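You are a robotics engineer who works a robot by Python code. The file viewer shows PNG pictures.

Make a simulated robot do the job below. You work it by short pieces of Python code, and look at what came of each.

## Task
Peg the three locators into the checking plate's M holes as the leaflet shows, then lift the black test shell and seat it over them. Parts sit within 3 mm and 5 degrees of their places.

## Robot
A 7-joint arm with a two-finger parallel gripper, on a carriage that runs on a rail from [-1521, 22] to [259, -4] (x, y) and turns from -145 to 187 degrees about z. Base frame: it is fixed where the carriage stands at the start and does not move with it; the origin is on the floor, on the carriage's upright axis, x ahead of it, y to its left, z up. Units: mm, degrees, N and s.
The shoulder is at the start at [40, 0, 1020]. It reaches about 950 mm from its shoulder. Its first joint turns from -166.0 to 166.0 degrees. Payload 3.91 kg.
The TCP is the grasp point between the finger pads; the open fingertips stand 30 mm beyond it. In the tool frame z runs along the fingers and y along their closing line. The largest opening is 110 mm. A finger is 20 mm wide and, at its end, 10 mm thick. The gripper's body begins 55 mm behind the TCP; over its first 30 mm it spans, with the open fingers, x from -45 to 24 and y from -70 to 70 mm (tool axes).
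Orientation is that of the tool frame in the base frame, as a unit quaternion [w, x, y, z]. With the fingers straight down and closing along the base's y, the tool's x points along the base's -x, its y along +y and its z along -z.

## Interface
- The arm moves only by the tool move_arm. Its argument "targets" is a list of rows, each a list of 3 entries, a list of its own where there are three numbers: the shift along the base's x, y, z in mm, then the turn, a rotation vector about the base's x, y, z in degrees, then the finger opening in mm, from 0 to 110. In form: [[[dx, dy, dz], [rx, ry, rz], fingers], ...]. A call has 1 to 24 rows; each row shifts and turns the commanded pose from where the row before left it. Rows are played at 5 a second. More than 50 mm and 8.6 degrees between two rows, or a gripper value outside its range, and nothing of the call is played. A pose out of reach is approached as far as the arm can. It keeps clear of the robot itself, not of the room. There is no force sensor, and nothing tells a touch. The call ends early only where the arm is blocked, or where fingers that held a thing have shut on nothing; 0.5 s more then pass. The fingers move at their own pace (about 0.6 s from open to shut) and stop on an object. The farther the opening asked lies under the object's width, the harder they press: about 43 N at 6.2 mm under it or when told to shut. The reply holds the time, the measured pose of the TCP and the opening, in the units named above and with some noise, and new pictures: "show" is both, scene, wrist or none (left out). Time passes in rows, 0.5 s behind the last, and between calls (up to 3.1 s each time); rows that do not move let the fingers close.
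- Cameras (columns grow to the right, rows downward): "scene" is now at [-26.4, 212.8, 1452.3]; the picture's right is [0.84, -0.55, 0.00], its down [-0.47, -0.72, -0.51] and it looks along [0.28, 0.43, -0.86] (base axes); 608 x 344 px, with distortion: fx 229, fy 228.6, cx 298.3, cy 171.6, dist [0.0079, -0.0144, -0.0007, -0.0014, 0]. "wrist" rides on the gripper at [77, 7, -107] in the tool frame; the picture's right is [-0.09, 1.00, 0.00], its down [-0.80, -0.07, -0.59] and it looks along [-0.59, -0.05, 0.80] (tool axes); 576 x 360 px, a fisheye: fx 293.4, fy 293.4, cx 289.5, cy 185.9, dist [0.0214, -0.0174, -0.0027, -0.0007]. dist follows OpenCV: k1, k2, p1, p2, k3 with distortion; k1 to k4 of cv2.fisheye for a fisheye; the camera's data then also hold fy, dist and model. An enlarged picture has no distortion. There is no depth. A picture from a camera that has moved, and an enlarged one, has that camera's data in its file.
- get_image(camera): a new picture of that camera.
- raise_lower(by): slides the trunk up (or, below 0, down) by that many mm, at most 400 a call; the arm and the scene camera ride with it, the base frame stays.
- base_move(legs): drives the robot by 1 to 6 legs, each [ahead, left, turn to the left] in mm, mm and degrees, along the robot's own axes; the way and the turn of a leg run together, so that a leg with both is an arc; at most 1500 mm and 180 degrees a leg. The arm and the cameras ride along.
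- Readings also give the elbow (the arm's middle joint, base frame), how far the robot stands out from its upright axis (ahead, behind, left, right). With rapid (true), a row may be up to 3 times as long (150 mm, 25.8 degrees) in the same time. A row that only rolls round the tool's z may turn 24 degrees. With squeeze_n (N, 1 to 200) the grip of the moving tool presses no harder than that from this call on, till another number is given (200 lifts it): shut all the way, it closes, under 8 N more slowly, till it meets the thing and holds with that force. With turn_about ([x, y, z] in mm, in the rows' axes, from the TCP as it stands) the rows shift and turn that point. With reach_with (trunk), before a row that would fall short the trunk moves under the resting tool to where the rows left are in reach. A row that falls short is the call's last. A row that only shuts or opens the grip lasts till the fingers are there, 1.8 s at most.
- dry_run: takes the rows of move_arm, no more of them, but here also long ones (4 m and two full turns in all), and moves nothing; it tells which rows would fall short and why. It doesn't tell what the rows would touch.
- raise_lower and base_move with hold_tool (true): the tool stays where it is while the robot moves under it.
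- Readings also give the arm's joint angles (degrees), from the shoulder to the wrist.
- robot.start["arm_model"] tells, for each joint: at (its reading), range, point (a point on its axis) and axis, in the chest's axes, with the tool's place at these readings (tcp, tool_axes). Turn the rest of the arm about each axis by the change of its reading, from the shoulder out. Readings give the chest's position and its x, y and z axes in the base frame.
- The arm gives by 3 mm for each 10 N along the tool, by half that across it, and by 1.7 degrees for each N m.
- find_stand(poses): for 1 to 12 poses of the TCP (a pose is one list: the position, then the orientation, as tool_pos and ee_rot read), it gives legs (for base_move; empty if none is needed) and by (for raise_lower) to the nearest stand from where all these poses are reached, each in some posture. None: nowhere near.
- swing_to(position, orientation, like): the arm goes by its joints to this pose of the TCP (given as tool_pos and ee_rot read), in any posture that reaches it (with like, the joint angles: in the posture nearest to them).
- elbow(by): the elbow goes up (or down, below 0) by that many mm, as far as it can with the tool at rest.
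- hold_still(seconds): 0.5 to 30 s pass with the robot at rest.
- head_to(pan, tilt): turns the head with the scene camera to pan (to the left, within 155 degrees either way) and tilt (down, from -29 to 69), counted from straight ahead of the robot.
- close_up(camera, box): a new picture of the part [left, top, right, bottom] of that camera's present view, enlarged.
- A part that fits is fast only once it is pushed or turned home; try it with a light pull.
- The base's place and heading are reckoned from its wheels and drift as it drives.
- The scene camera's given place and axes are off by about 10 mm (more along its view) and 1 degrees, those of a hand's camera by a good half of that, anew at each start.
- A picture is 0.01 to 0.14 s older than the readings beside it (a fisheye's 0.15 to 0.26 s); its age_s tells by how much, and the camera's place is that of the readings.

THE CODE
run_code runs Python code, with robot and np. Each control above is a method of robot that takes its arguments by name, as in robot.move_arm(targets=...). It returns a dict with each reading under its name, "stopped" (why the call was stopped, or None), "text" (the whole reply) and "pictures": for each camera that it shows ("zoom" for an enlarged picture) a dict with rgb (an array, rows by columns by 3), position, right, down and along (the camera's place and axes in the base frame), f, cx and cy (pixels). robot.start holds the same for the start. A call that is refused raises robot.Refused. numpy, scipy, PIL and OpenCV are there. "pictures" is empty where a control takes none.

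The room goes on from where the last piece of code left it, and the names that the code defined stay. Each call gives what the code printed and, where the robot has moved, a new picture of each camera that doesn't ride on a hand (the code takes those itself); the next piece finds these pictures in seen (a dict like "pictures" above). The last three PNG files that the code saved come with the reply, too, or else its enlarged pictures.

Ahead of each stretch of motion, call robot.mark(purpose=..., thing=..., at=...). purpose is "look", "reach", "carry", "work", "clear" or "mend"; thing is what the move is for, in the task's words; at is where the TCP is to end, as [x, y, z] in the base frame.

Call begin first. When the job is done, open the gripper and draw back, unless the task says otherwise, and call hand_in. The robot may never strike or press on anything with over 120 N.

Request:
begin()

```text
The code runs in /workdir/runs/start0.
clock: 0.0
tool_pos: [449.7, 76.6, 1082.1]
ee_rot: [0.001, -0.001, 1.0, 0.0]
gripper_width: 110.0
joint angles: [-7.4, 5.1, 3.4, 108.2, -0.3, 66.7, 10.9]
elbow: [110.3, 11.5, 1394.4]
trunk travel left (down, up): [-465.0, 125.0]
robot x, y, heading: [-1.9, 1.9, -0.3]
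stands out: [497.0, 1732.0, 279.0, 209.0]
chest position: [0.1, -1.3, 1019.9]
chest axes: [[1.0, 0.0, 0.0], [0.0, 1.0, 0.0], [0.0, 0.0, 1.0]]
head pan, tilt: [56.7, 59.3]
at 0 s; pictures: scene
```

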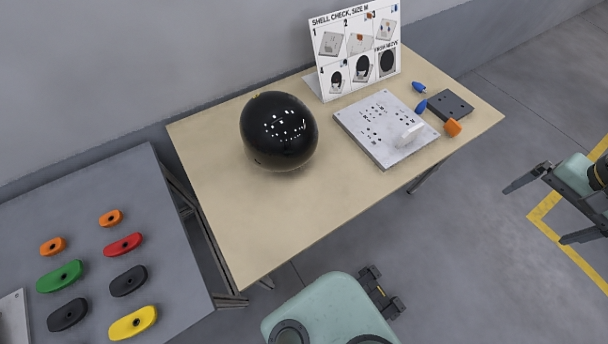

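```python
from PIL import Image
import cv2
print({k:v for k,v in robot.start.items() if k not in('pictures',)})
def sv(p,n): Image.fromarray(np.asarray(p['rgb']).astype(np.uint8)).save(n)
r=robot.close_up(camera='scene',box=[300,0,410,105]); z1=r['pictures']['zoom']; sv(z1,'a.png')
print({k:v for k,v in z1.items() if k!='rgb'}, z1['rgb'].shape)
r=robot.close_up(camera='scene',box=[325,70,485,180]); z2=r['pictures']['zoom']; sv(z2,'b.png')
r=robot.close_up(camera='scene',box=[220,80,340,180]); z3=r['pictures']['zoom']; sv(z3,'c.png')
```

```text
{'stopped': None, 'text': 'clock: 0.0\ntool_pos: [449.7, 76.6, 1082.1]\nee_rot: [0.001, -0.001, 1.0, 0.0]\ngripper_width: 110.0\njoint angles: [-7.4, 5.1, 3.4, 108.2, -0.3, 66.7, 10.9]\nelbow: [110.3, 11.5, 1394.4]\ntrunk travel left (down, up): [-465.0, 125.0]\nrobot x, y, heading: [-1.9, 1.9, -0.3]\nstands out: [497.0, 1732.0, 279.0, 209.0]\nchest position: [0.1, -1.3, 1019.9]\nchest axes: [[1.0, 0.0, 0.0], [0.0, 1.0, 0.0], [0.0, 0.0, 1.0]]\nhead pan, tilt: [56.7, 59.3]', 'clock': 0.0, 'tool_pos': [449.7, 76.6, 1082.1], 'ee_rot': [0.001, -0.001, 1.0, 0.0], 'gripper_width': 110.0, 'joint angles': [-7.4, 5.1, 3.4, 108.2, -0.3, 66.7, 10.9], 'elbow': [110.3, 11.5, 1394.4], 'trunk travel left (down, up)': [-465.0, 125.0], 'robot x, y, heading': [-1.9, 1.9, -0.3], 'stands out': [497.0, 1732.0, 279.0, 209.0], 'chest position': [0.1, -1.3, 1019.9], 'chest axes': [[1.0, 0.0, 0.0], [0.0, 1.0, 0.0], [0.0, 0.0, 1.0]], 'head pan, tilt': [56.7, 59.3], 'arm_model': {'at': [-7.37, 5.11, 3.38, 108.24, -0.33, 66.65, 10.86], 'range': [[-164.0, 164.0], [-84.0, 118.0], [-147.0, 147.0], [2.0, 147.0], [-164.0, 164.0], [-115.0, 115.0], [-172.0, 172.0]], 'point': [[40.0, 0.0, -160.0], [40.0, 0.0, 0.0], [50.1, 1.3, 113.5], [110.6, 11.4, 375.1], [229.2,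 33.9, 364.2], [449.9, 76.3, 267.2], [449.9, 76.3, 197.2]], 'axis': [[0.0, 0.0, -1.0], [-0.1282, 0.9917, 0.0], [0.0884, 0.0114, 0.996], [-0.1862, 0.9825, 0.0053], [0.9017, 0.173, -0.3963], [-0.1885, 0.9821, 0.0], [0.0, 0.0, -1.0]], 'slides': [False, False, False, False, False, False, False], 'tcp': [449.9, 76.3, 62.2], 'tool_axes': [[-1.0, 0.0, 0.0], [0.0, 1.0, 0.0], [0.0, 0.0, -1.0]]}}
{'position': array([ -26.4,  212.8, 1452.3]), 'right': array([ 0.8362, -0.5484,  0.    ]), 'down': array([-0.4718, -0.7194, -0.5099]), 'along': array([ 0.2796,  0.4263, -0.8603]), 'f': 748.6, 'cx': 117.6, 'cy': 563.3, 'age_s': 0.034} (346, 608, 3)
at 0 s; pictures: a.png, b.png, c.png
```

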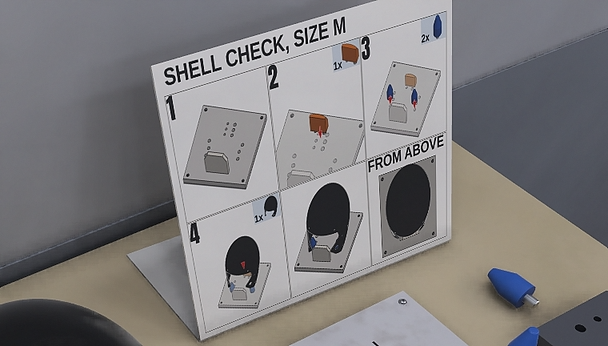

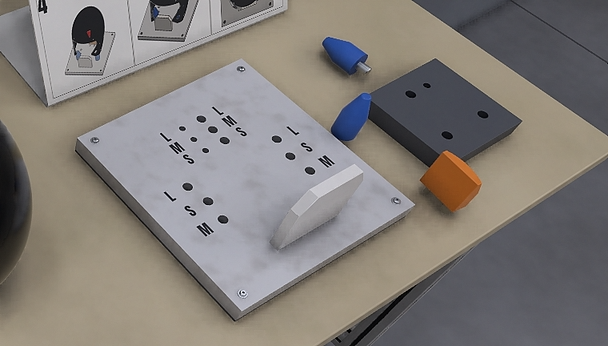

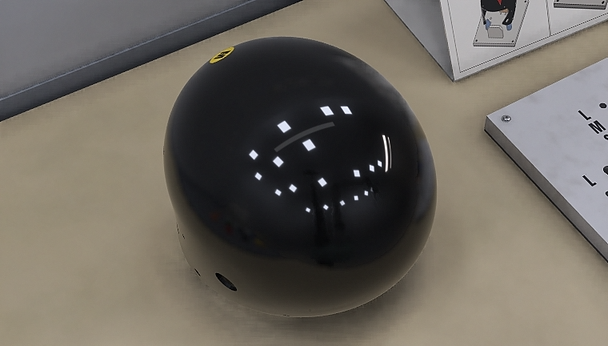

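```python
def cu(box,n,cam='scene',up=2):
    r=robot.close_up(camera=cam,box=box); z=r['pictures']['zoom']
    im=Image.fromarray(np.asarray(z['rgb']).astype(np.uint8))
    im.resize((im.width*up,im.height*up),Image.LANCZOS).save(n)
    return z
za=cu([312,15,382,62],'a.png')
zb=cu([350,0,410,45],'b.png')
zc=cu([316,45,406,100],'c.png')
```

```text
at 0 s; pictures: a.png, b.png, c.png
```

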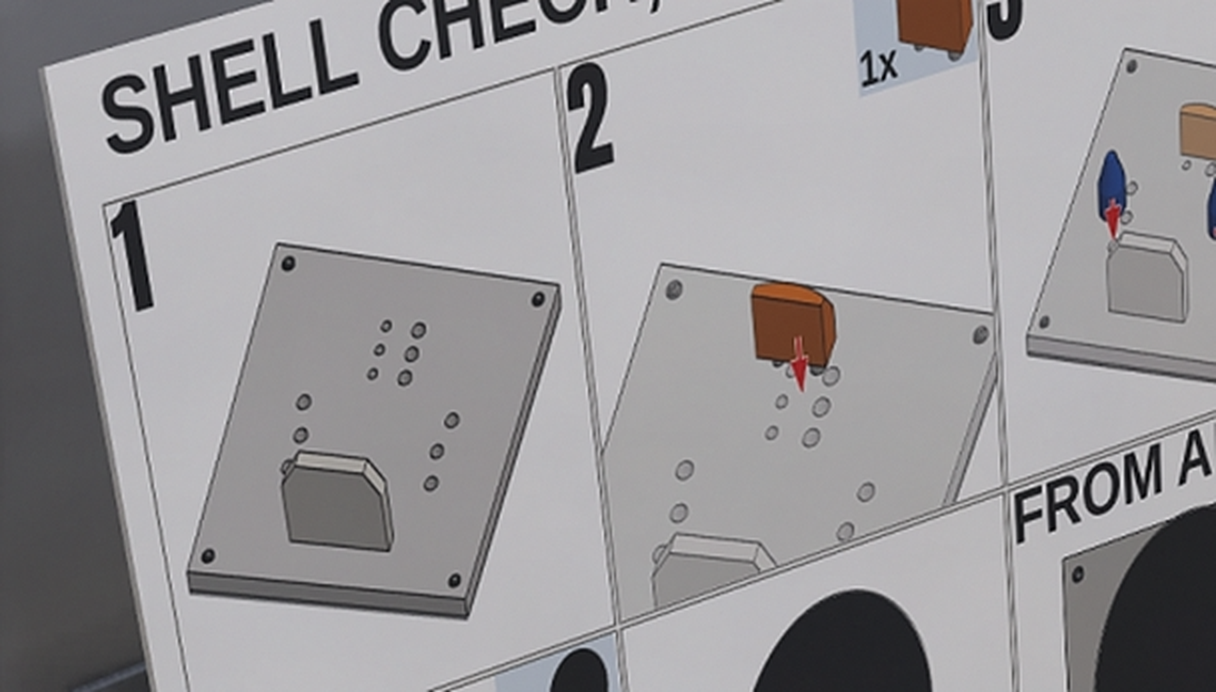

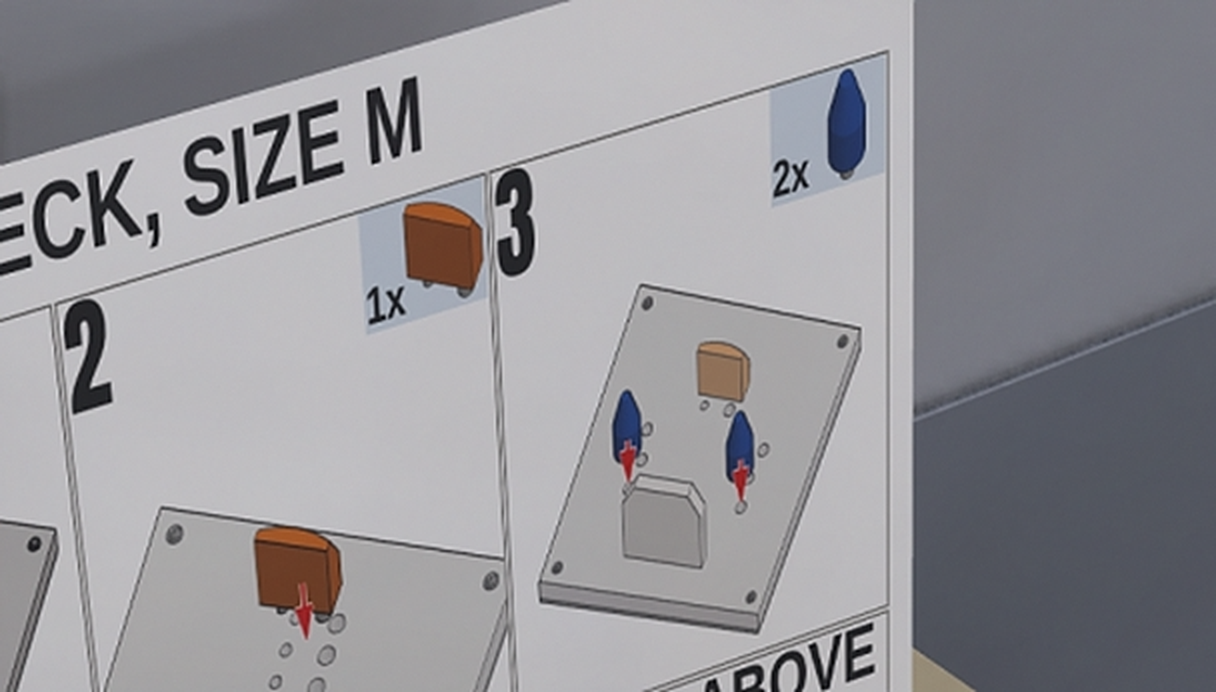

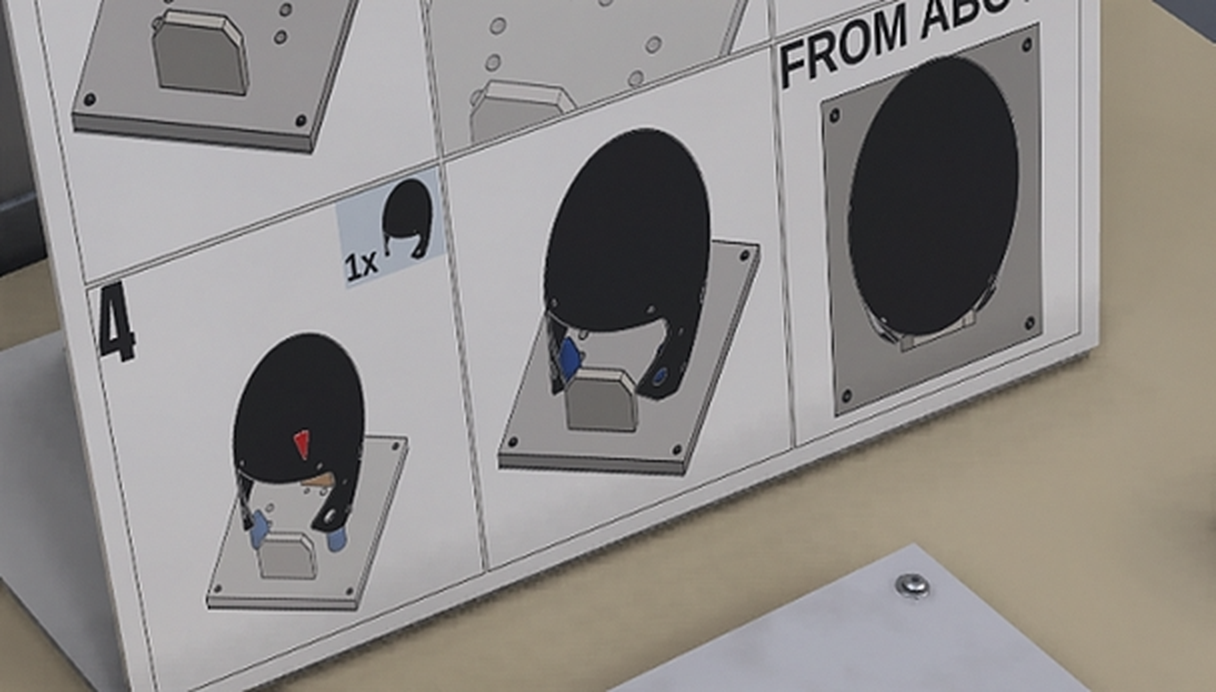

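```python
za=cu([400,72,480,140],'a.png')
zb=cu([350,90,440,160],'b.png')
zc=cu([345,50,405,90],'c.png')
```

```text
at 0 s; pictures: a.png, b.png, c.png
```

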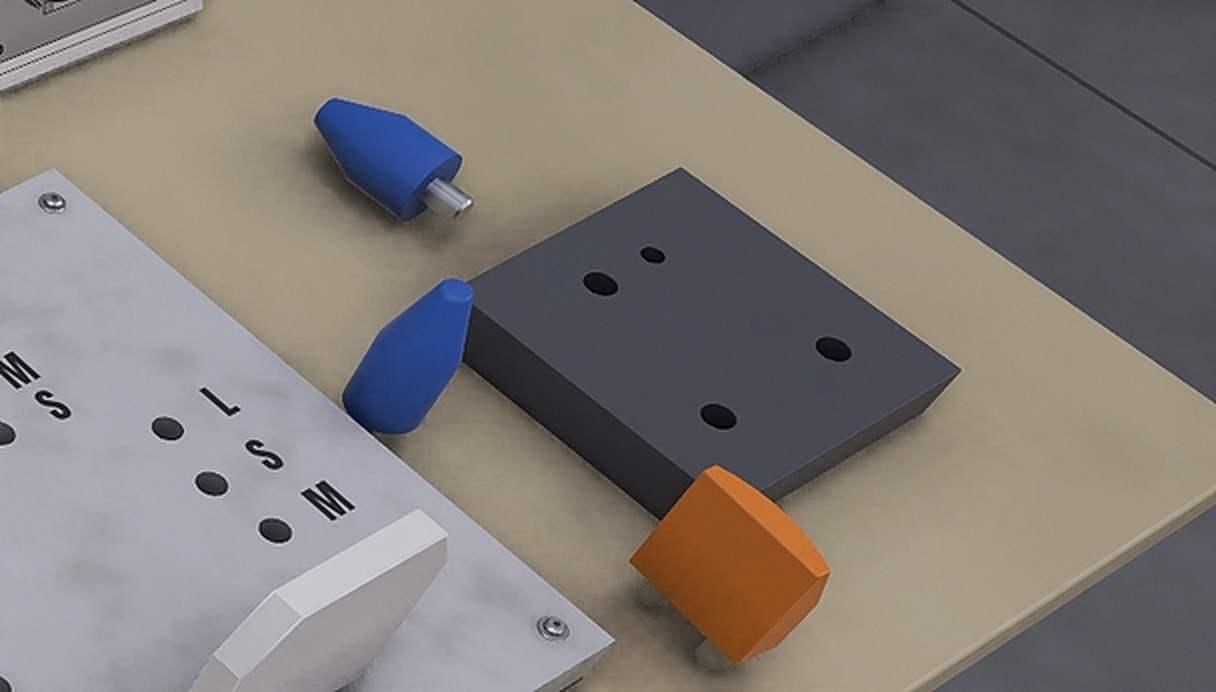

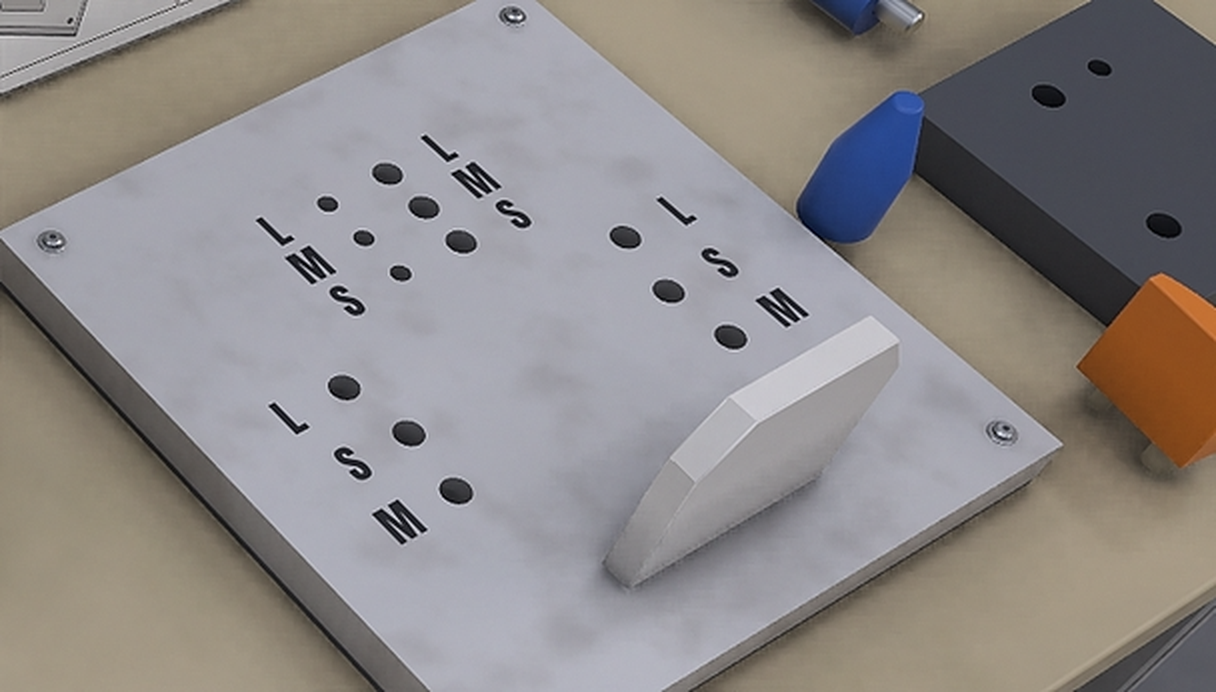

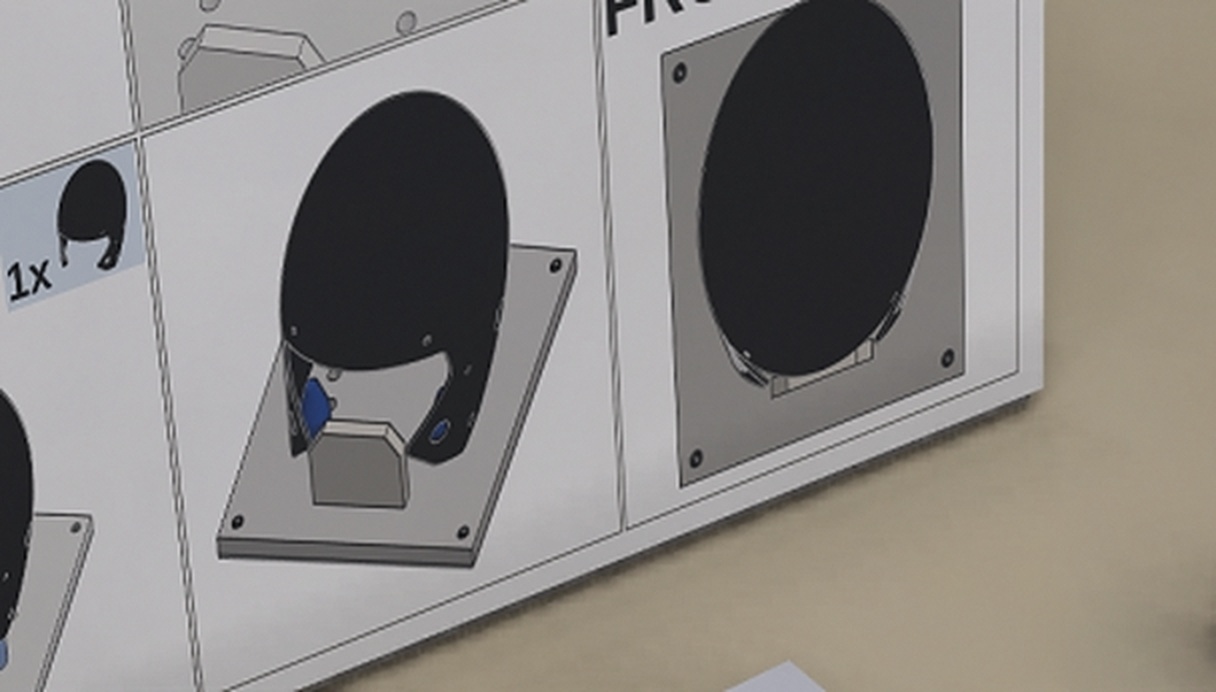

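```python
r=robot.get_image(camera='wrist'); w0=r['pictures']['wrist']; sv(w0,'a.png')
print({k:v for k,v in w0.items() if k!='rgb'})
zd=cu([402,75,438,120],'b.png')
ze=cu([432,112,474,142],'c.png')
```

```text
{'position': array([ 371.8,   82.4, 1189.2]), 'right': array([ 8.660e-02,  9.962e-01, -2.000e-04]), 'down': array([ 0.802 , -0.0696,  0.5933]), 'along': array([ 0.5911, -0.0515, -0.805 ]), 'f': 293.4, 'cx': 289.5, 'cy': 185.9, 'fy': 293.4, 'dist': array([ 0.0214, -0.0174, -0.0027, -0.0007]), 'model': 'fisheye', 'age_s': 0.187}
at 0 s; pictures: a.png, b.png, c.png
```

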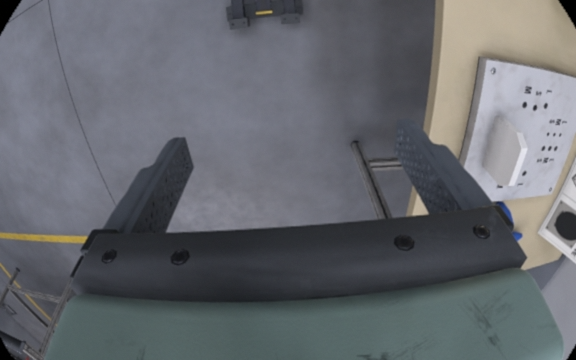

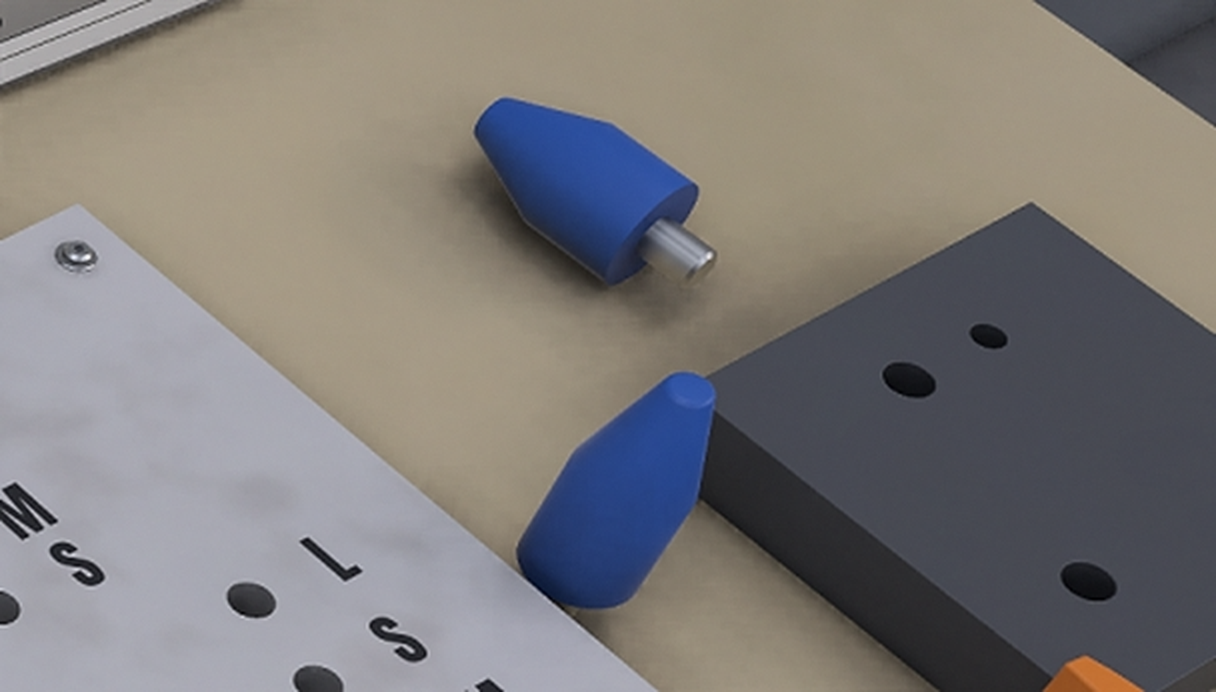

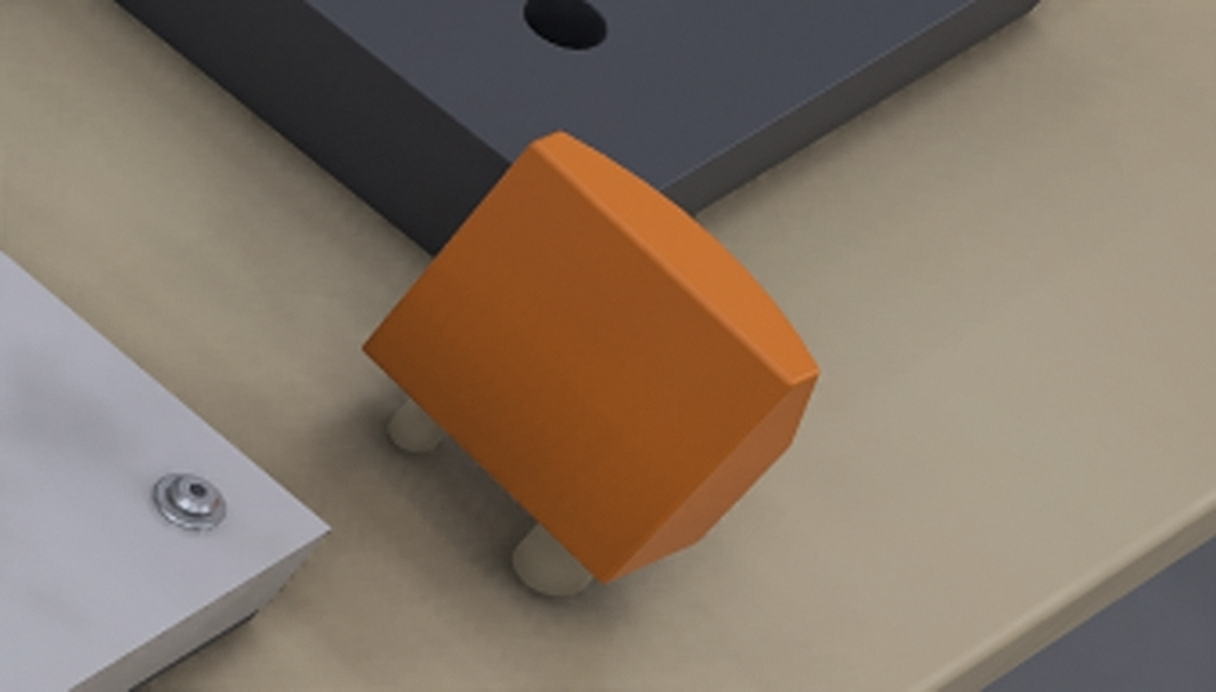

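```python
zw=cu([455,45,576,215],'a.png',cam='wrist')
print({k:v for k,v in zw.items() if k!='rgb'},zw['rgb'].shape)
zs=cu([328,82,448,175],'b.png')
print({k:v for k,v in zs.items() if k!='rgb'},zs['rgb'].shape)
s0=robot.start['pictures']['scene']
print({k:v for k,v in s0.items() if k!='rgb'})
```

```text
{'position': array([ 371.8,   82.4, 1189.2]), 'right': array([ 8.660e-02,  9.962e-01, -2.000e-04]), 'down': array([ 0.802 , -0.0696,  0.5933]), 'along': array([ 0.5911, -0.0515, -0.805 ]), 'f': 520.5, 'cx': -328.5, 'cy': 470.9, 'age_s': 0.187} (576, 576, 3)
{'position': array([ -26.4,  212.8, 1452.3]), 'right': array([ 0.8362, -0.5484,  0.    ]), 'down': array([-0.4718, -0.7194, -0.5099]), 'along': array([ 0.2796,  0.4263, -0.8603]), 'f': 848.0, 'cx': -29.1, 'cy': 332.6, 'age_s': 0.034} (346, 608, 3)
{'position': array([ -26.4,  212.8, 1452.3]), 'right': array([ 0.8362, -0.5484,  0.    ]), 'down': array([-0.4718, -0.7194, -0.5099]), 'along': array([ 0.2796,  0.4263, -0.8603]), 'f': 229.0, 'cx': 298.3, 'cy': 171.6, 'fy': 228.6, 'dist': array([ 0.0079, -0.0144, -0.0007, -0.0014,  0.    ]), 'model': 'radial', 'age_s': 0.034}
at 0 s; pictures: a.png, b.png
```

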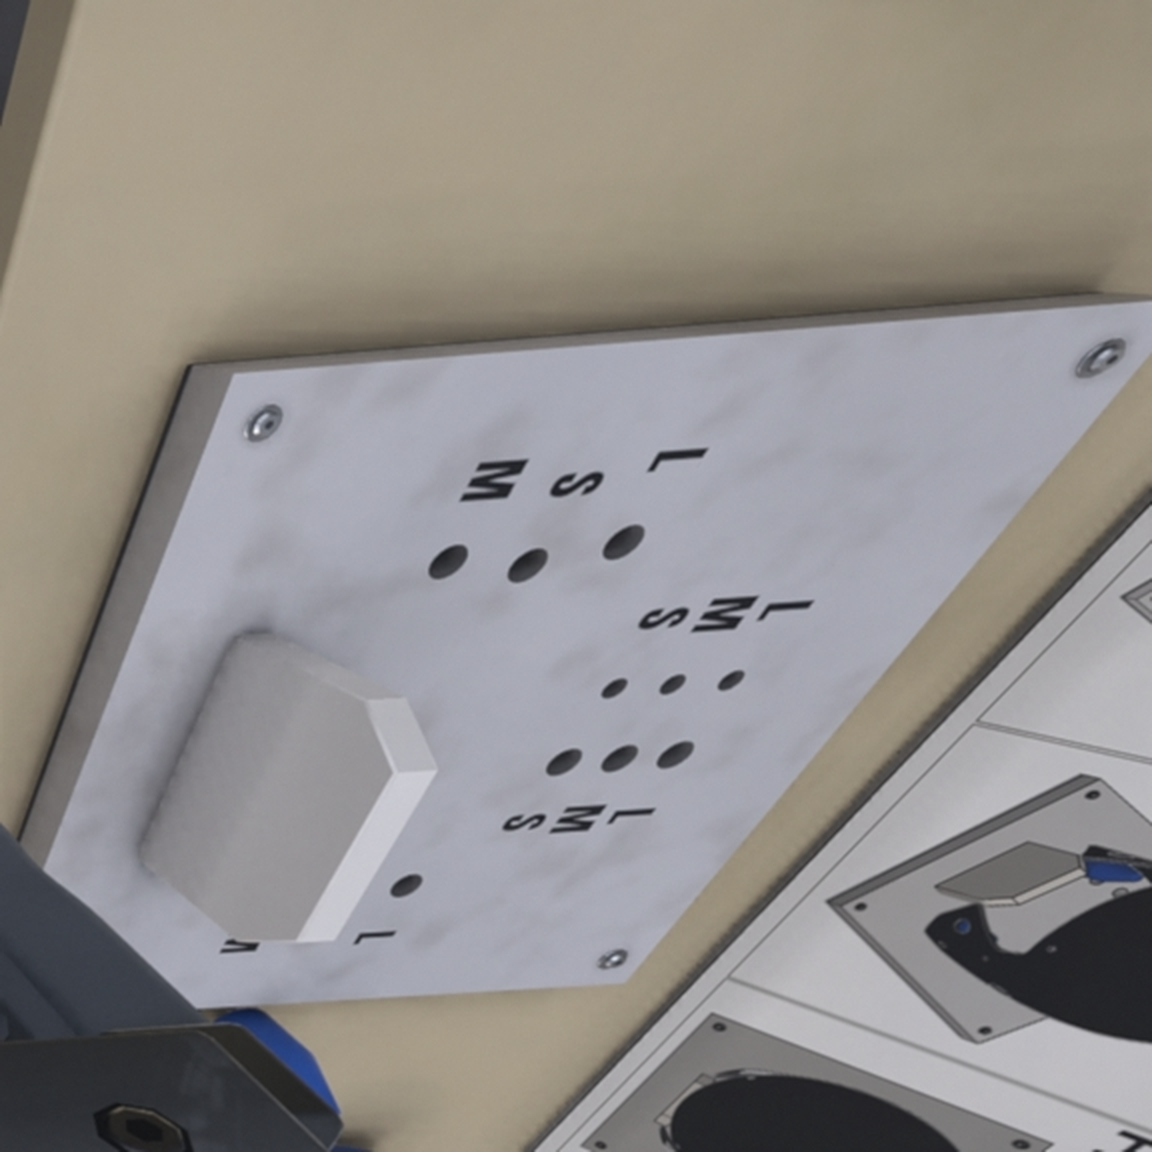

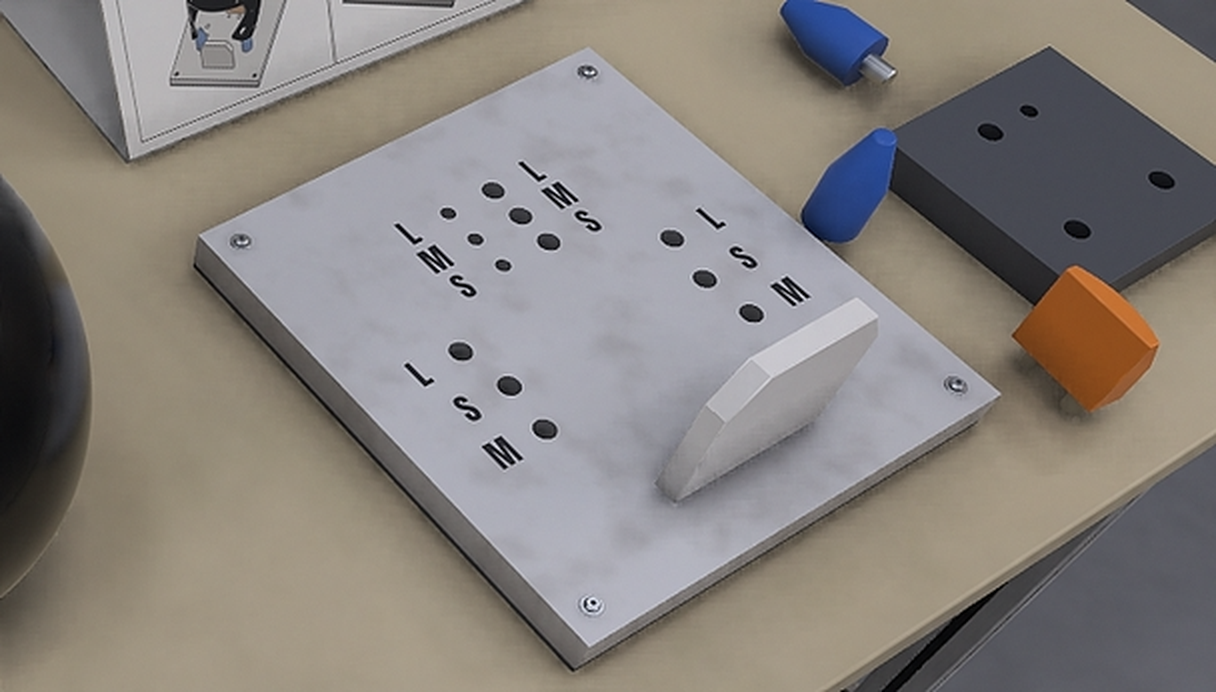

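```python
from scipy.spatial.transform import Rotation as Rot
np.set_printoptions(precision=2,suppress=True,linewidth=160)
def camR(z): return np.stack([z['right'],z['down'],z['along']],1)
def ray(z,u,v,up=2):
    u=(u+0.5)/up-0.5; v=(v+0.5)/up-0.5
    if z.get('model')=='fisheye':
        K=np.array([[z['f'],0,z['cx']],[0,z['fy'],z['cy']],[0,0,1]])
        x,y=cv2.fisheye.undistortPoints(np.array([[[u,v]]],float),K,np.array(z['dist']))[0,0]
    elif z.get('model')=='radial':
        K=np.array([[z['f'],0,z['cx']],[0,z['fy'],z['cy']],[0,0,1]])
        x,y=cv2.undistortPoints(np.array([[[u,v]]],float),K,np.array(z['dist']))[0,0]
    else: x,y=(u-z['cx'])/z['f'],(v-z['cy'])/z['f']
    d=camR(z)@np.array([x,y,1.]); return np.array(z['position'],float),d/np.linalg.norm(d)
def tri(rays):
    A=np.zeros((3,3));b=np.zeros(3)
    for o,d in rays:
        M=np.eye(3)-np.outer(d,d);A+=M;b+=M@o
    p=np.linalg.solve(A,b)
    return p,[np.linalg.norm(np.cross(p-o,d)) for o,d in rays]
def onz(z,u,v,h,up=2):
    o,d=ray(z,u,v,up); return o+d*(h-o[2])/d[2]
pairs={'scrFL':((592,604),(263,423)),'scrBL':((240,241),(1100,357)),'scrBR':((588,71),(612,959)),
'ML':((544,429),(448,562)),'SL':((509,385),(527,565)),'LL':((460,351),(623,542)),
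'Ls':((448,213),(731,680)),'Ms':((475,239),(672,684)),'Ss':((503,265),(614,688)),
'Lb':((493,190),(675,754)),'Mb':((520,216),(619,758)),'Sb':((548,241),(563,762)),'LR':((672,238),(406,885)),'cFL':((588,646),(233,374)),'cBR':((588,47),(625,983)),'bFL':((574,670),(189,365))}
for k,(a,b) in pairs.items():
    p,e=tri([ray(zs,*a),ray(zw,*b)]);print(k,p,np.round(e,1))
```

```text
scrFL [472.87 409.06 771.88] [0.4 0.4]
scrBL [474.35 681.87 779.45] [0.6 0.6]
scrBR [736.23 681.49 775.75] [3.3 3.3]
ML [529.04 500.38 772.57] [2.1 2.1]
SL [532.66 530.7  773.9 ] [1.7 1.7]
LL [526.32 561.31 774.85] [1.8 1.8]
Ls [587.79 639.12 776.22] [2.2 2.2]
Ms [587.86 616.94 775.32] [2.4 2.4]
Ss [587.83 594.54 774.88] [2.4 2.4]
Lb [621.64 639.23 775.52] [2.4 2.4]
Mb [621.73 616.98 774.59] [2.8 2.8]
Sb [622.31 595.14 773.61] [2.7 2.7]
LR [683.88 560.87 771.91] [3.7 3.7]
cFL [456.09 393.5  769.53] [0.3 0.3]
cBR [752.4  697.37 775.43] [3.9 3.9]
bFL [456.37 392.98 746.96] [0.1 0.1]
at 0 s; pictures: none, as the robot has not moved
```

```python
def bright(z,n,g=0.5,up=2):
    a=(np.asarray(z['rgb'])/255.)**g*255
    im=Image.fromarray(a.astype(np.uint8)); im.resize((im.width*up,im.height*up),Image.LANCZOS).save(n)
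zh=cu([232,85,326,178],'a.png');bright(zh,'a.png')
zh2=cu([236,130,290,178],'b.png');bright(zh2,'b.png')
zh3=cu([236,85,280,125],'c.png');bright(zh3,'c.png')
print(onz(s0,280,150,750,1),onz(s0,280,130,860,1))
for k,(u,v) in dict(FL=(240,290),BL=(166,126),FR=(505,117),BR=(400,43)).items(): print(k,onz(s0,u,v,750,1))
print('orange',onz(zs,1070,405,750),'blue up',onz(zs,830,220,768),'blue lying',onz(zs,845,45,768))
print('leaflet',onz(zs,130,160,750),onz(zs,520,0,750))
```

```text
[196.17 678.05 750.  ] [204.05 676.44 860.  ]
FL [-136.91  333.44  750.  ]
BL [-126.31 1031.55  750.  ]
FR [1071.23  307.84  750.  ]
BR [1096.31  931.33  750.  ]
orange [789.25 367.5  750.  ] blue up [766.21 522.13 768.  ] blue lying [885.07 616.76 768.  ]
leaflet [482.1  788.03 750.  ] [771.07 767.99 750.  ]
at 0 s; pictures: a.png, b.png, c.png
```

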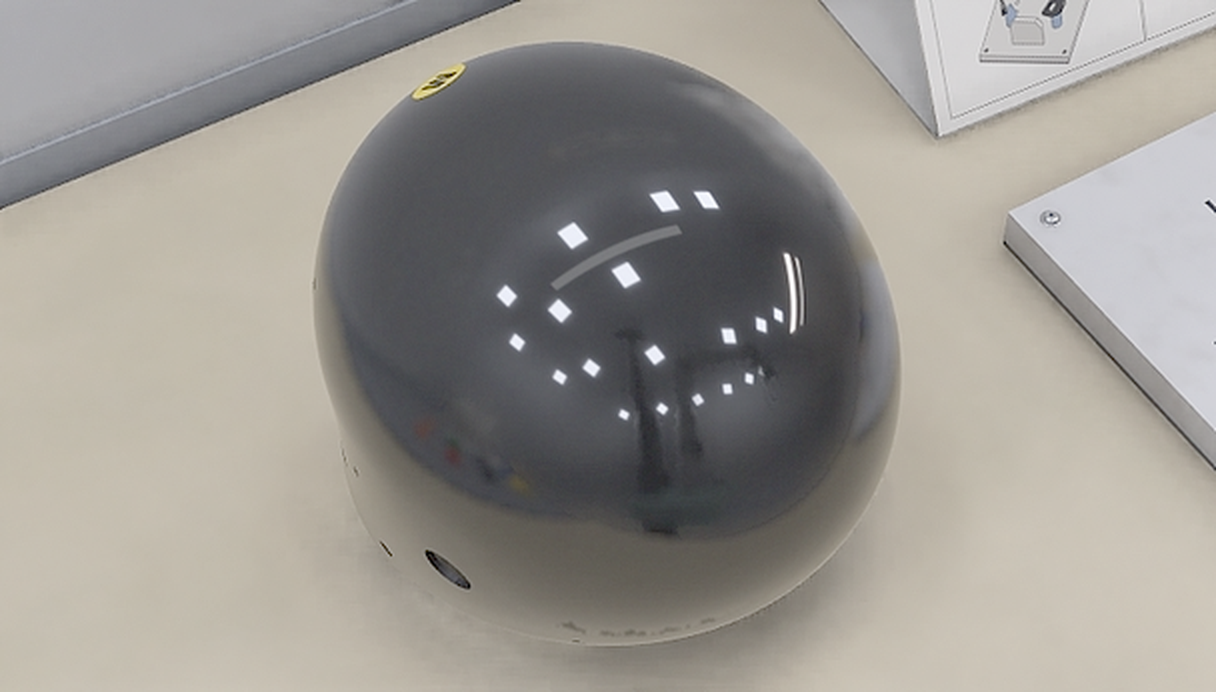

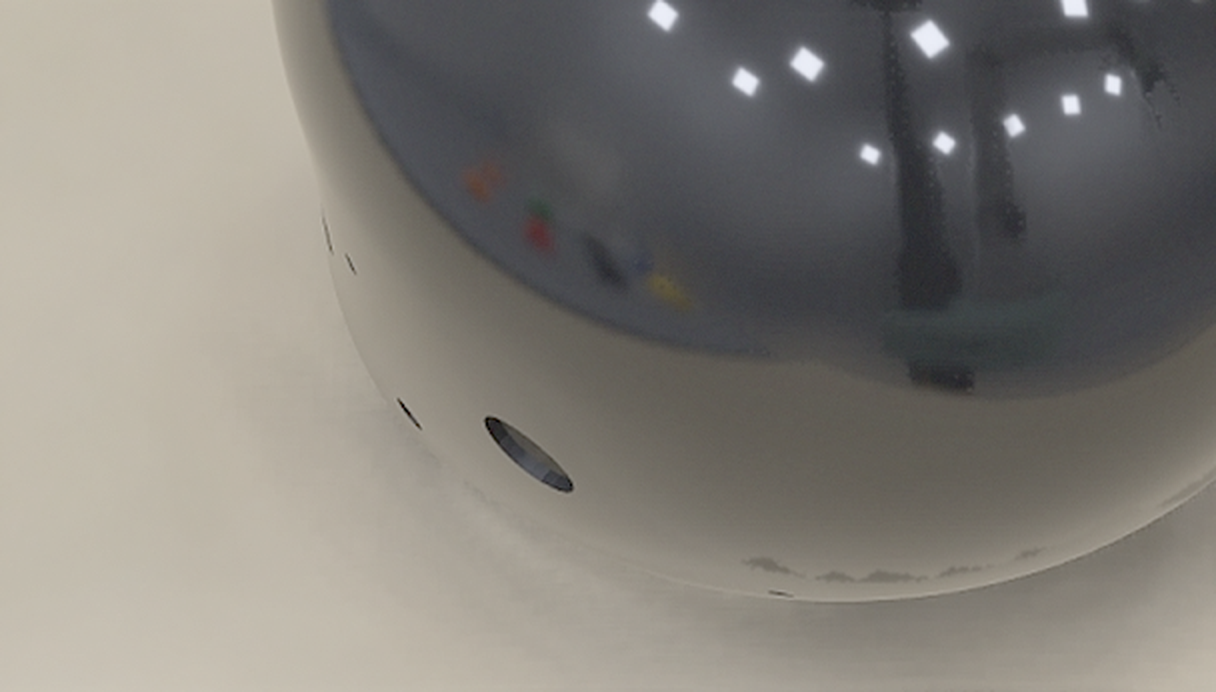

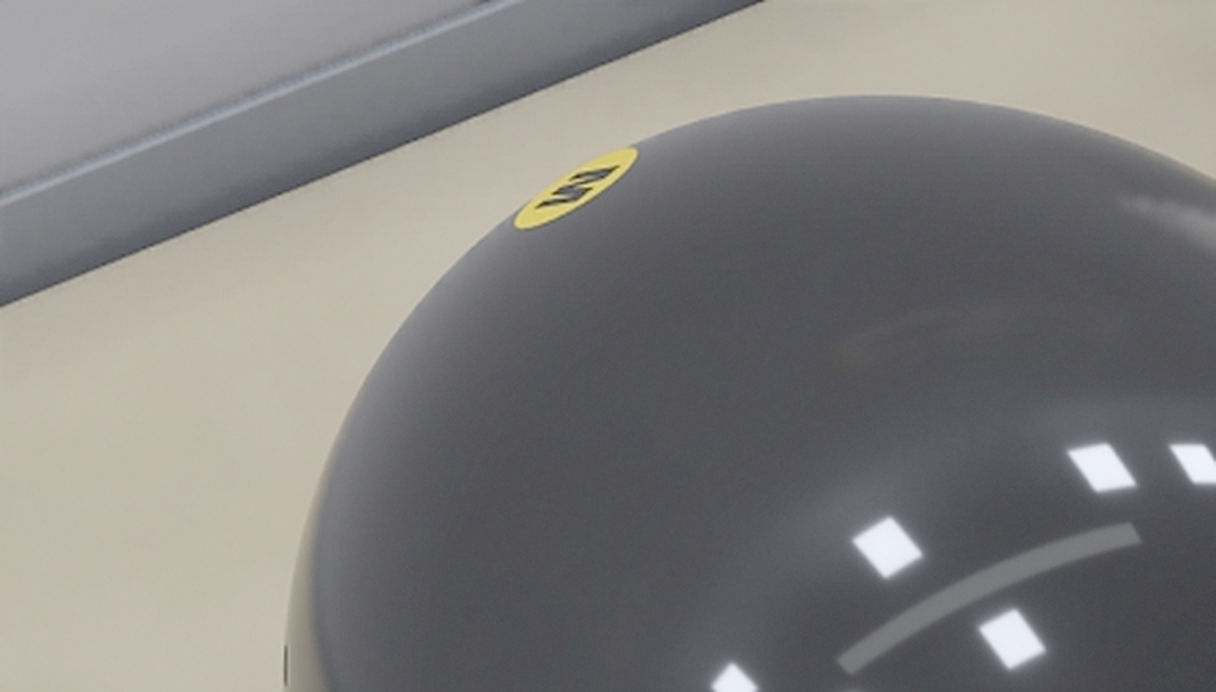

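```python
for h in (766,768):
    print('lying tip',onz(zd,490,115,h),'base',onz(zd,653,235,h),'pin',onz(zd,705,266,h), 'sides',onz(zd,696,186,h+10),onz(zd,610,285,h-10))
print('blue top',[onz(zd,691,390,h) for h in (830,840,850)],'base',onz(zd,578,566,768))
print('orange pins',onz(ze,412,430,750),onz(ze,550,565,750))
print('orange low corners',onz(ze,362,348,768),onz(ze,605,584,768),onz(ze,697,543,768))
for h in (810,820,830): print('orange top',onz(ze,533,142,h),onz(ze,795,387,h),onz(ze,820,372,h),onz(ze,562,130,h))
print('stand',[onz(za,u,v,775) for u,v in ((681,168),(960,370),(600,283),(652,255),(833,349),(718,416))])
print('white',[onz(zs,u,v,773) for u,v in ((657,484),(677,503))],[onz(zs,u,v,850) for u,v in ((751,359),(772,377),(857,297),(877,316))])
am=robot.start['arm_model']
Q0=np.array(am['at']);PT=np.array(am['point']);AX=np.array(am['axis']);AX/=np.linalg.norm(AX,axis=1)[:,None];RG=np.array(am['range'])
print(np.linalg.norm(PT[3]-PT[1]),np.linalg.norm(PT[5]-PT[3]))
def rotm(a,t):
    K=np.array([[0,-a[2],a[1]],[a[2],0,-a[0]],[-a[1],a[0],0]]);return np.eye(3)+np.sin(t)*K+(1-np.cos(t))*K@K
def fk(q,full=False):
    R=np.eye(3);t=np.zeros(3);pts=[];axs=[]
    for i in range(7):
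        pts.append(R@PT[i]+t);axs.append(R@AX[i])
        Ri=rotm(AX[i],np.radians(q[i]-Q0[i]));ti=PT[i]-Ri@PT[i]
        t=R@ti+t;R=R@Ri
    p=R@np.array(am['tcp'])+t;Rt=R@np.array(am['tool_axes']).T
    return (p,Rt,np.array(pts),np.array(axs)) if full else (p,Rt)
for e in (2,5,10,15,20,25,30,40,50,60,90,120,147):
    p,Rt,pts,_=fk([0,0,0,e,0,0,0],True);print(e,np.linalg.norm(pts[5]-pts[1]),pts[3],pts[5],p)
print(Rt)
```

```text
lying tip [887.26 662.58 766.  ] base [886.74 600.4  766.  ] pin [888.98 583.3  766.  ] sides [899.93 602.15 776.  ] [873.01 598.3  756.  ]
lying tip [884.59 661.27 768.  ] base [884.08 599.27 768.  ] pin [886.32 582.22 768.  ] sides [897.19 601.   778.  ] [870.43 597.19 758.  ]
blue top [array([764.54, 519.5 , 830.  ]), array([751.83, 514.57, 840.  ]), array([739.12, 509.64, 850.  ])] base [765.11 520.85 768.  ]
orange pins [795.   399.19 750.  ] [790.07 366.49 750.  ]
orange low corners [781.79 411.13 768.  ] [773.43 354.91 768.  ] [793.62 352.13 768.  ]
orange top [792.37 412.97 810.  ] [783.44 355.53 810.  ] [789.48 355.34 810.  ] [798.61 412.09 810.  ]
orange top [779.62 409.86 820.  ] [770.83 353.31 820.  ] [776.77 353.12 820.  ] [785.76 408.98 820.  ]
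orange top [766.87 406.74 830.  ] [758.22 351.09 830.  ] [764.07 350.9  830.  ] [772.92 405.88 830.  ]
stand [array([975.84, 544.81, 775.  ]), array([969.95, 402.38, 775.  ]), array([888.25, 516.68, 775.  ]), array([920.41, 515.85, 775.  ]), array([936.85, 438.44, 775.  ]), array([865.84, 439.85, 775.  ])]
white [array([549.07, 442.37, 773.  ]), array([548.85, 428.59, 773.  ])] [array([572.41, 444.05, 850.  ]), array([572.39, 431.2 , 850.  ]), array([643.17, 443.39, 850.  ]), array([641.75, 430.06, 850.  ])]
381.85642589853063 361.9100855184889
2 741.1141704165244 [ 77.85   0.02 379.98] [ 52.64   0.02 741.01] [ 59.83   0.02 945.88]
5 742.5025952867289 [ 77.85   0.02 379.98] [ 71.57   0.02 741.83] [ 89.47   0.02 946.05]
10 743.6863113676651 [ 77.85   0.02 379.98] [103.13   0.02 741.  ] [138.76   0.01 942.88]
15 743.455397361609 [ 77.85   0.02 379.98] [134.5    0.02 737.42] [187.59   0.01 935.43]
20 741.8102937775578 [ 77.85   0.02 379.98] [165.44   0.01 731.13] [235.58   0.01 923.75]
25 738.7541389737343 [ 77.85   0.02 379.98] [195.71   0.01 722.16] [282.38   0.   907.94]
30 734.2927633275682 [ 77.85   0.02 379.98] [225.08   0.01 710.58] [327.61   0.   888.1 ]
40 721.1910612061388 [ 77.85   0.02 379.98] [280.26   0.01 679.99] [412.05  -0.   837.01]
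50 702.6051358493108 [ 77.85   0.02 379.98] [329.28   0.   640.29] [486.34  -0.01 772.04]
60 678.6768041886719 [ 77.85   0.02 379.98] [370.66   0.   592.68] [548.22  -0.01 695.15]
90 576.8596830639341 [ 77.85   0.02 379.98] [437.78   0.   417.77] [642.78  -0.01 417.74]
120 435.8140029040329 [ 77.85   0.02 379.98] [408.46   0.02 232.74] [585.98   0.01 130.22]
147 283.33234432293233 [ 77.85   0.02 379.98] [305.59   0.03  98.7 ] [417.21   0.04 -73.25]
[[-0.84  0.    0.54]
 [ 0.    1.    0.  ]
 [-0.54  0.   -0.84]]
at 0 s; pictures: none, as the robot has not moved
```

```python
print('wall',onz(s0,460,78,0,1),onz(s0,600,15,0,1))
# keep sharp pictures of this first viewpoint for later measuring
V0={'plate':zs,'shell':zh,'shell2':zh2,'shell3':zh3,'blue':zd,'orange':ze,'parts':za,'wplate':zw}
robot.mark(purpose='reach',thing='orange locator',at=[787,383,810])
r=robot.base_move(legs=[[258,0,0]])
print(r['text'])
s1=r['pictures']['scene'];print({k:v for k,v in s1.items() if k!='rgb'})
```

```text
wall [2350.53  954.38    0.  ] [5499.68  734.34    0.  ]
clock: 2.0
tool_pos: [701.3, 70.0, 1082.6]
ee_rot: [0.0, 0.004, 1.0, 0.0]
gripper_width: 110.0
joint angles: [-7.4, 5.1, 3.4, 108.2, -0.3, 66.7, 10.9]
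elbow: [359.8, 7.0, 1392.5]
trunk travel left (down, up): [-465.0, 125.0]
robot x, y, heading: [248.8, -2.4, -0.5]
stands out: [497.0, 1982.0, 279.0, 209.0]
chest position: [250.4, -2.7, 1020.0]
chest axes: [[1.0, -0.0072, -0.0001], [0.0072, 1.0, 0.0], [0.0001, 0.0, 1.0]]
head pan, tilt: [56.7, 59.3]
{'position': array([ 225.7,  209.6, 1452.3]), 'right': array([ 0.83, -0.55, -0.  ]), 'down': array([-0.48, -0.72, -0.51]), 'along': array([ 0.28,  0.42, -0.86]), 'f': 229.0, 'cx': 298.3, 'cy': 171.6, 'fy': 228.6, 'dist': array([ 0.01, -0.01, -0.  , -0.  ,  0.  ]), 'model': 'radial', 'age_s': 0.039}
at 2 s; pictures: scene
```

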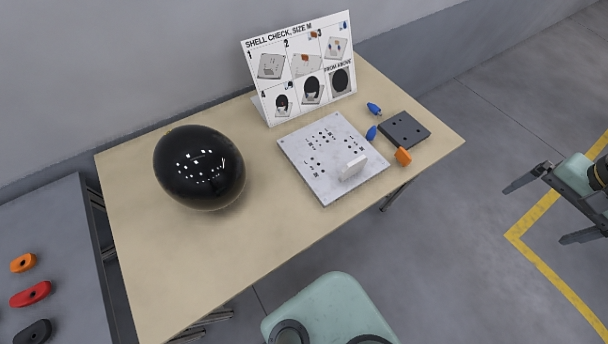

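```python
last=r
V1={}
V1['plate']=cu([274,108,394,210],'a.png')
V1['parts']=cu([358,96,436,172],'b.png')
V1['shell']=cu([148,118,252,216],'c.png');bright(V1['shell'],'c.png')
```

```text
at 2 s; pictures: a.png, b.png, c.png
```

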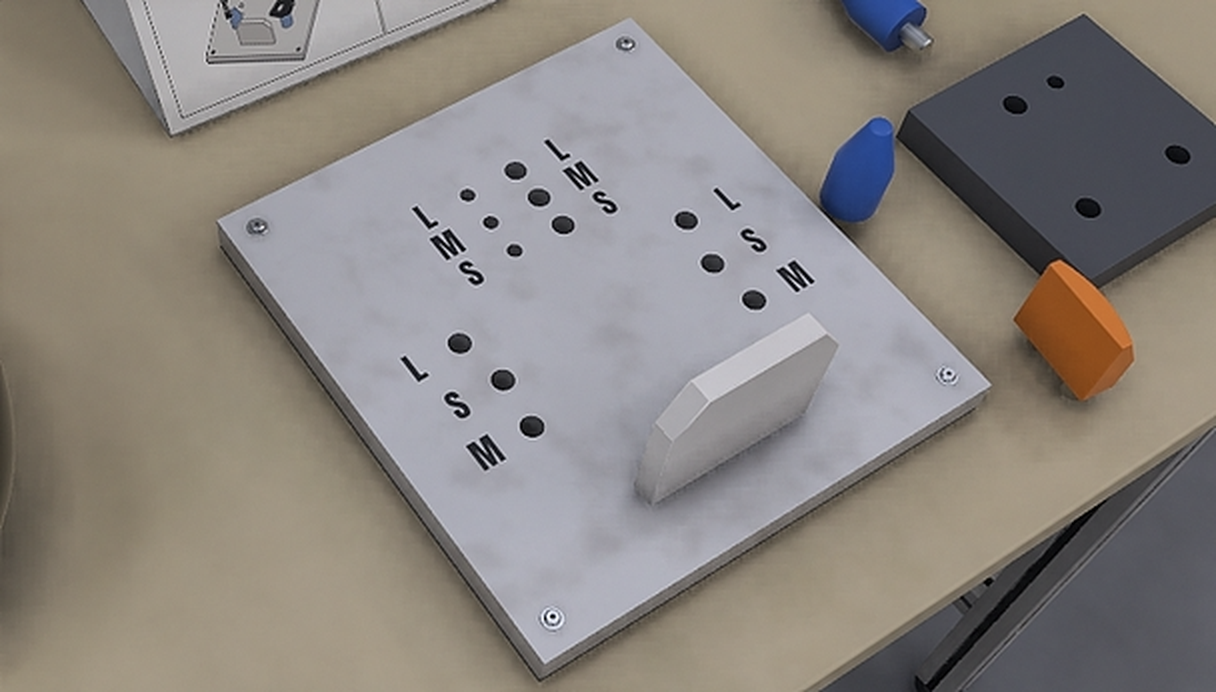

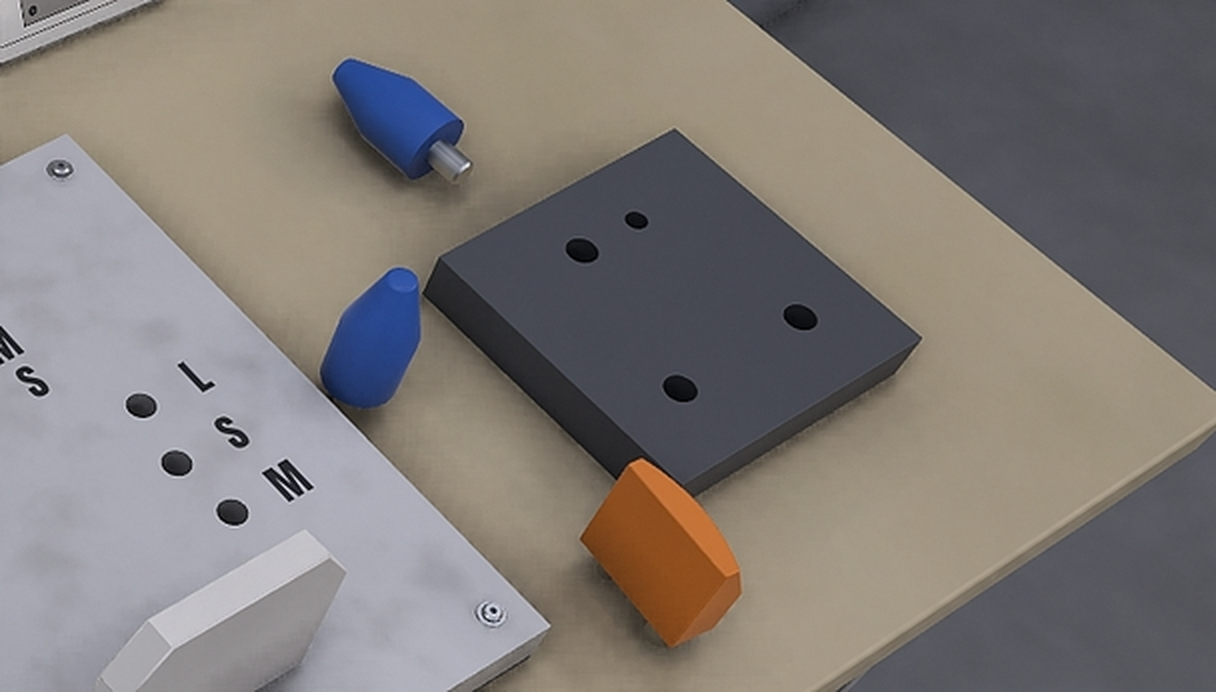

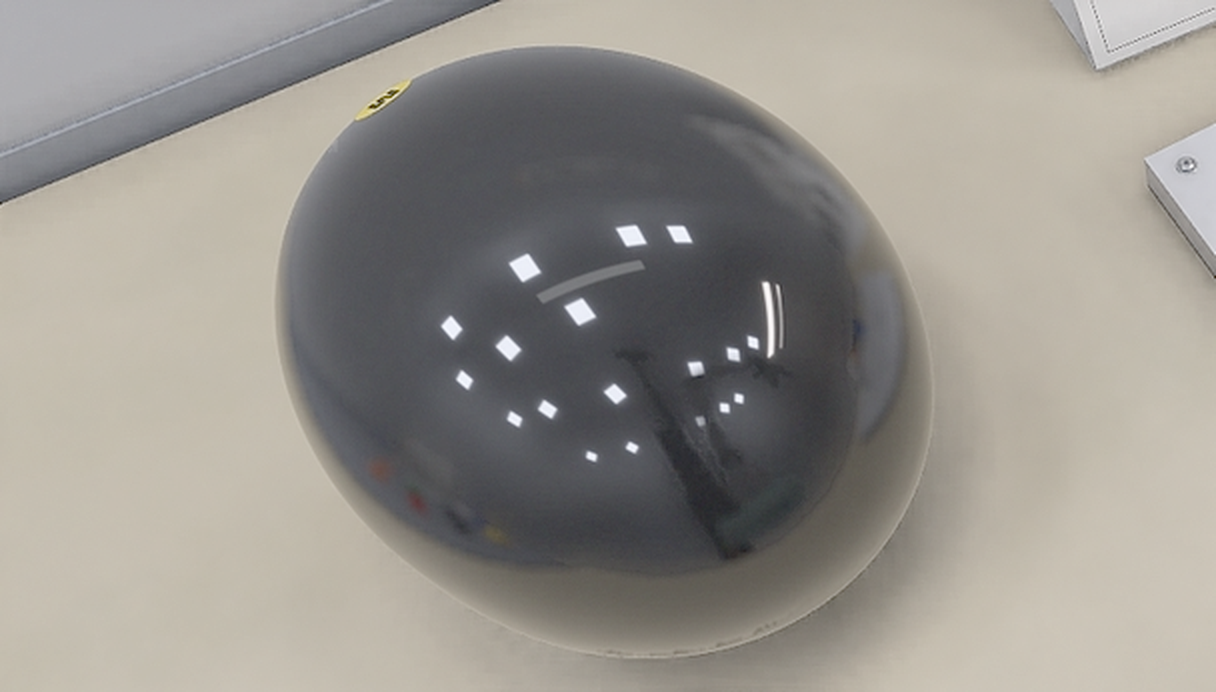

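```python
r=robot.get_image(camera='wrist'); w1=r['pictures']['wrist']; 
def svu(z,n,up=2):
    im=Image.fromarray(np.asarray(z['rgb']).astype(np.uint8));im.resize((im.width*up,im.height*up),Image.LANCZOS).save(n)
svu(w1,'a.png'); print(r['text'])
V1['leaf4']=cu([262,80,302,124],'b.png');bright(V1['leaf4'],'b.png',0.6)
V1['leaf5']=cu([294,66,358,110],'c.png');bright(V1['leaf5'],'c.png',0.6)
```

```text
taken
at 2 s; pictures: a.png, b.png, c.png
```

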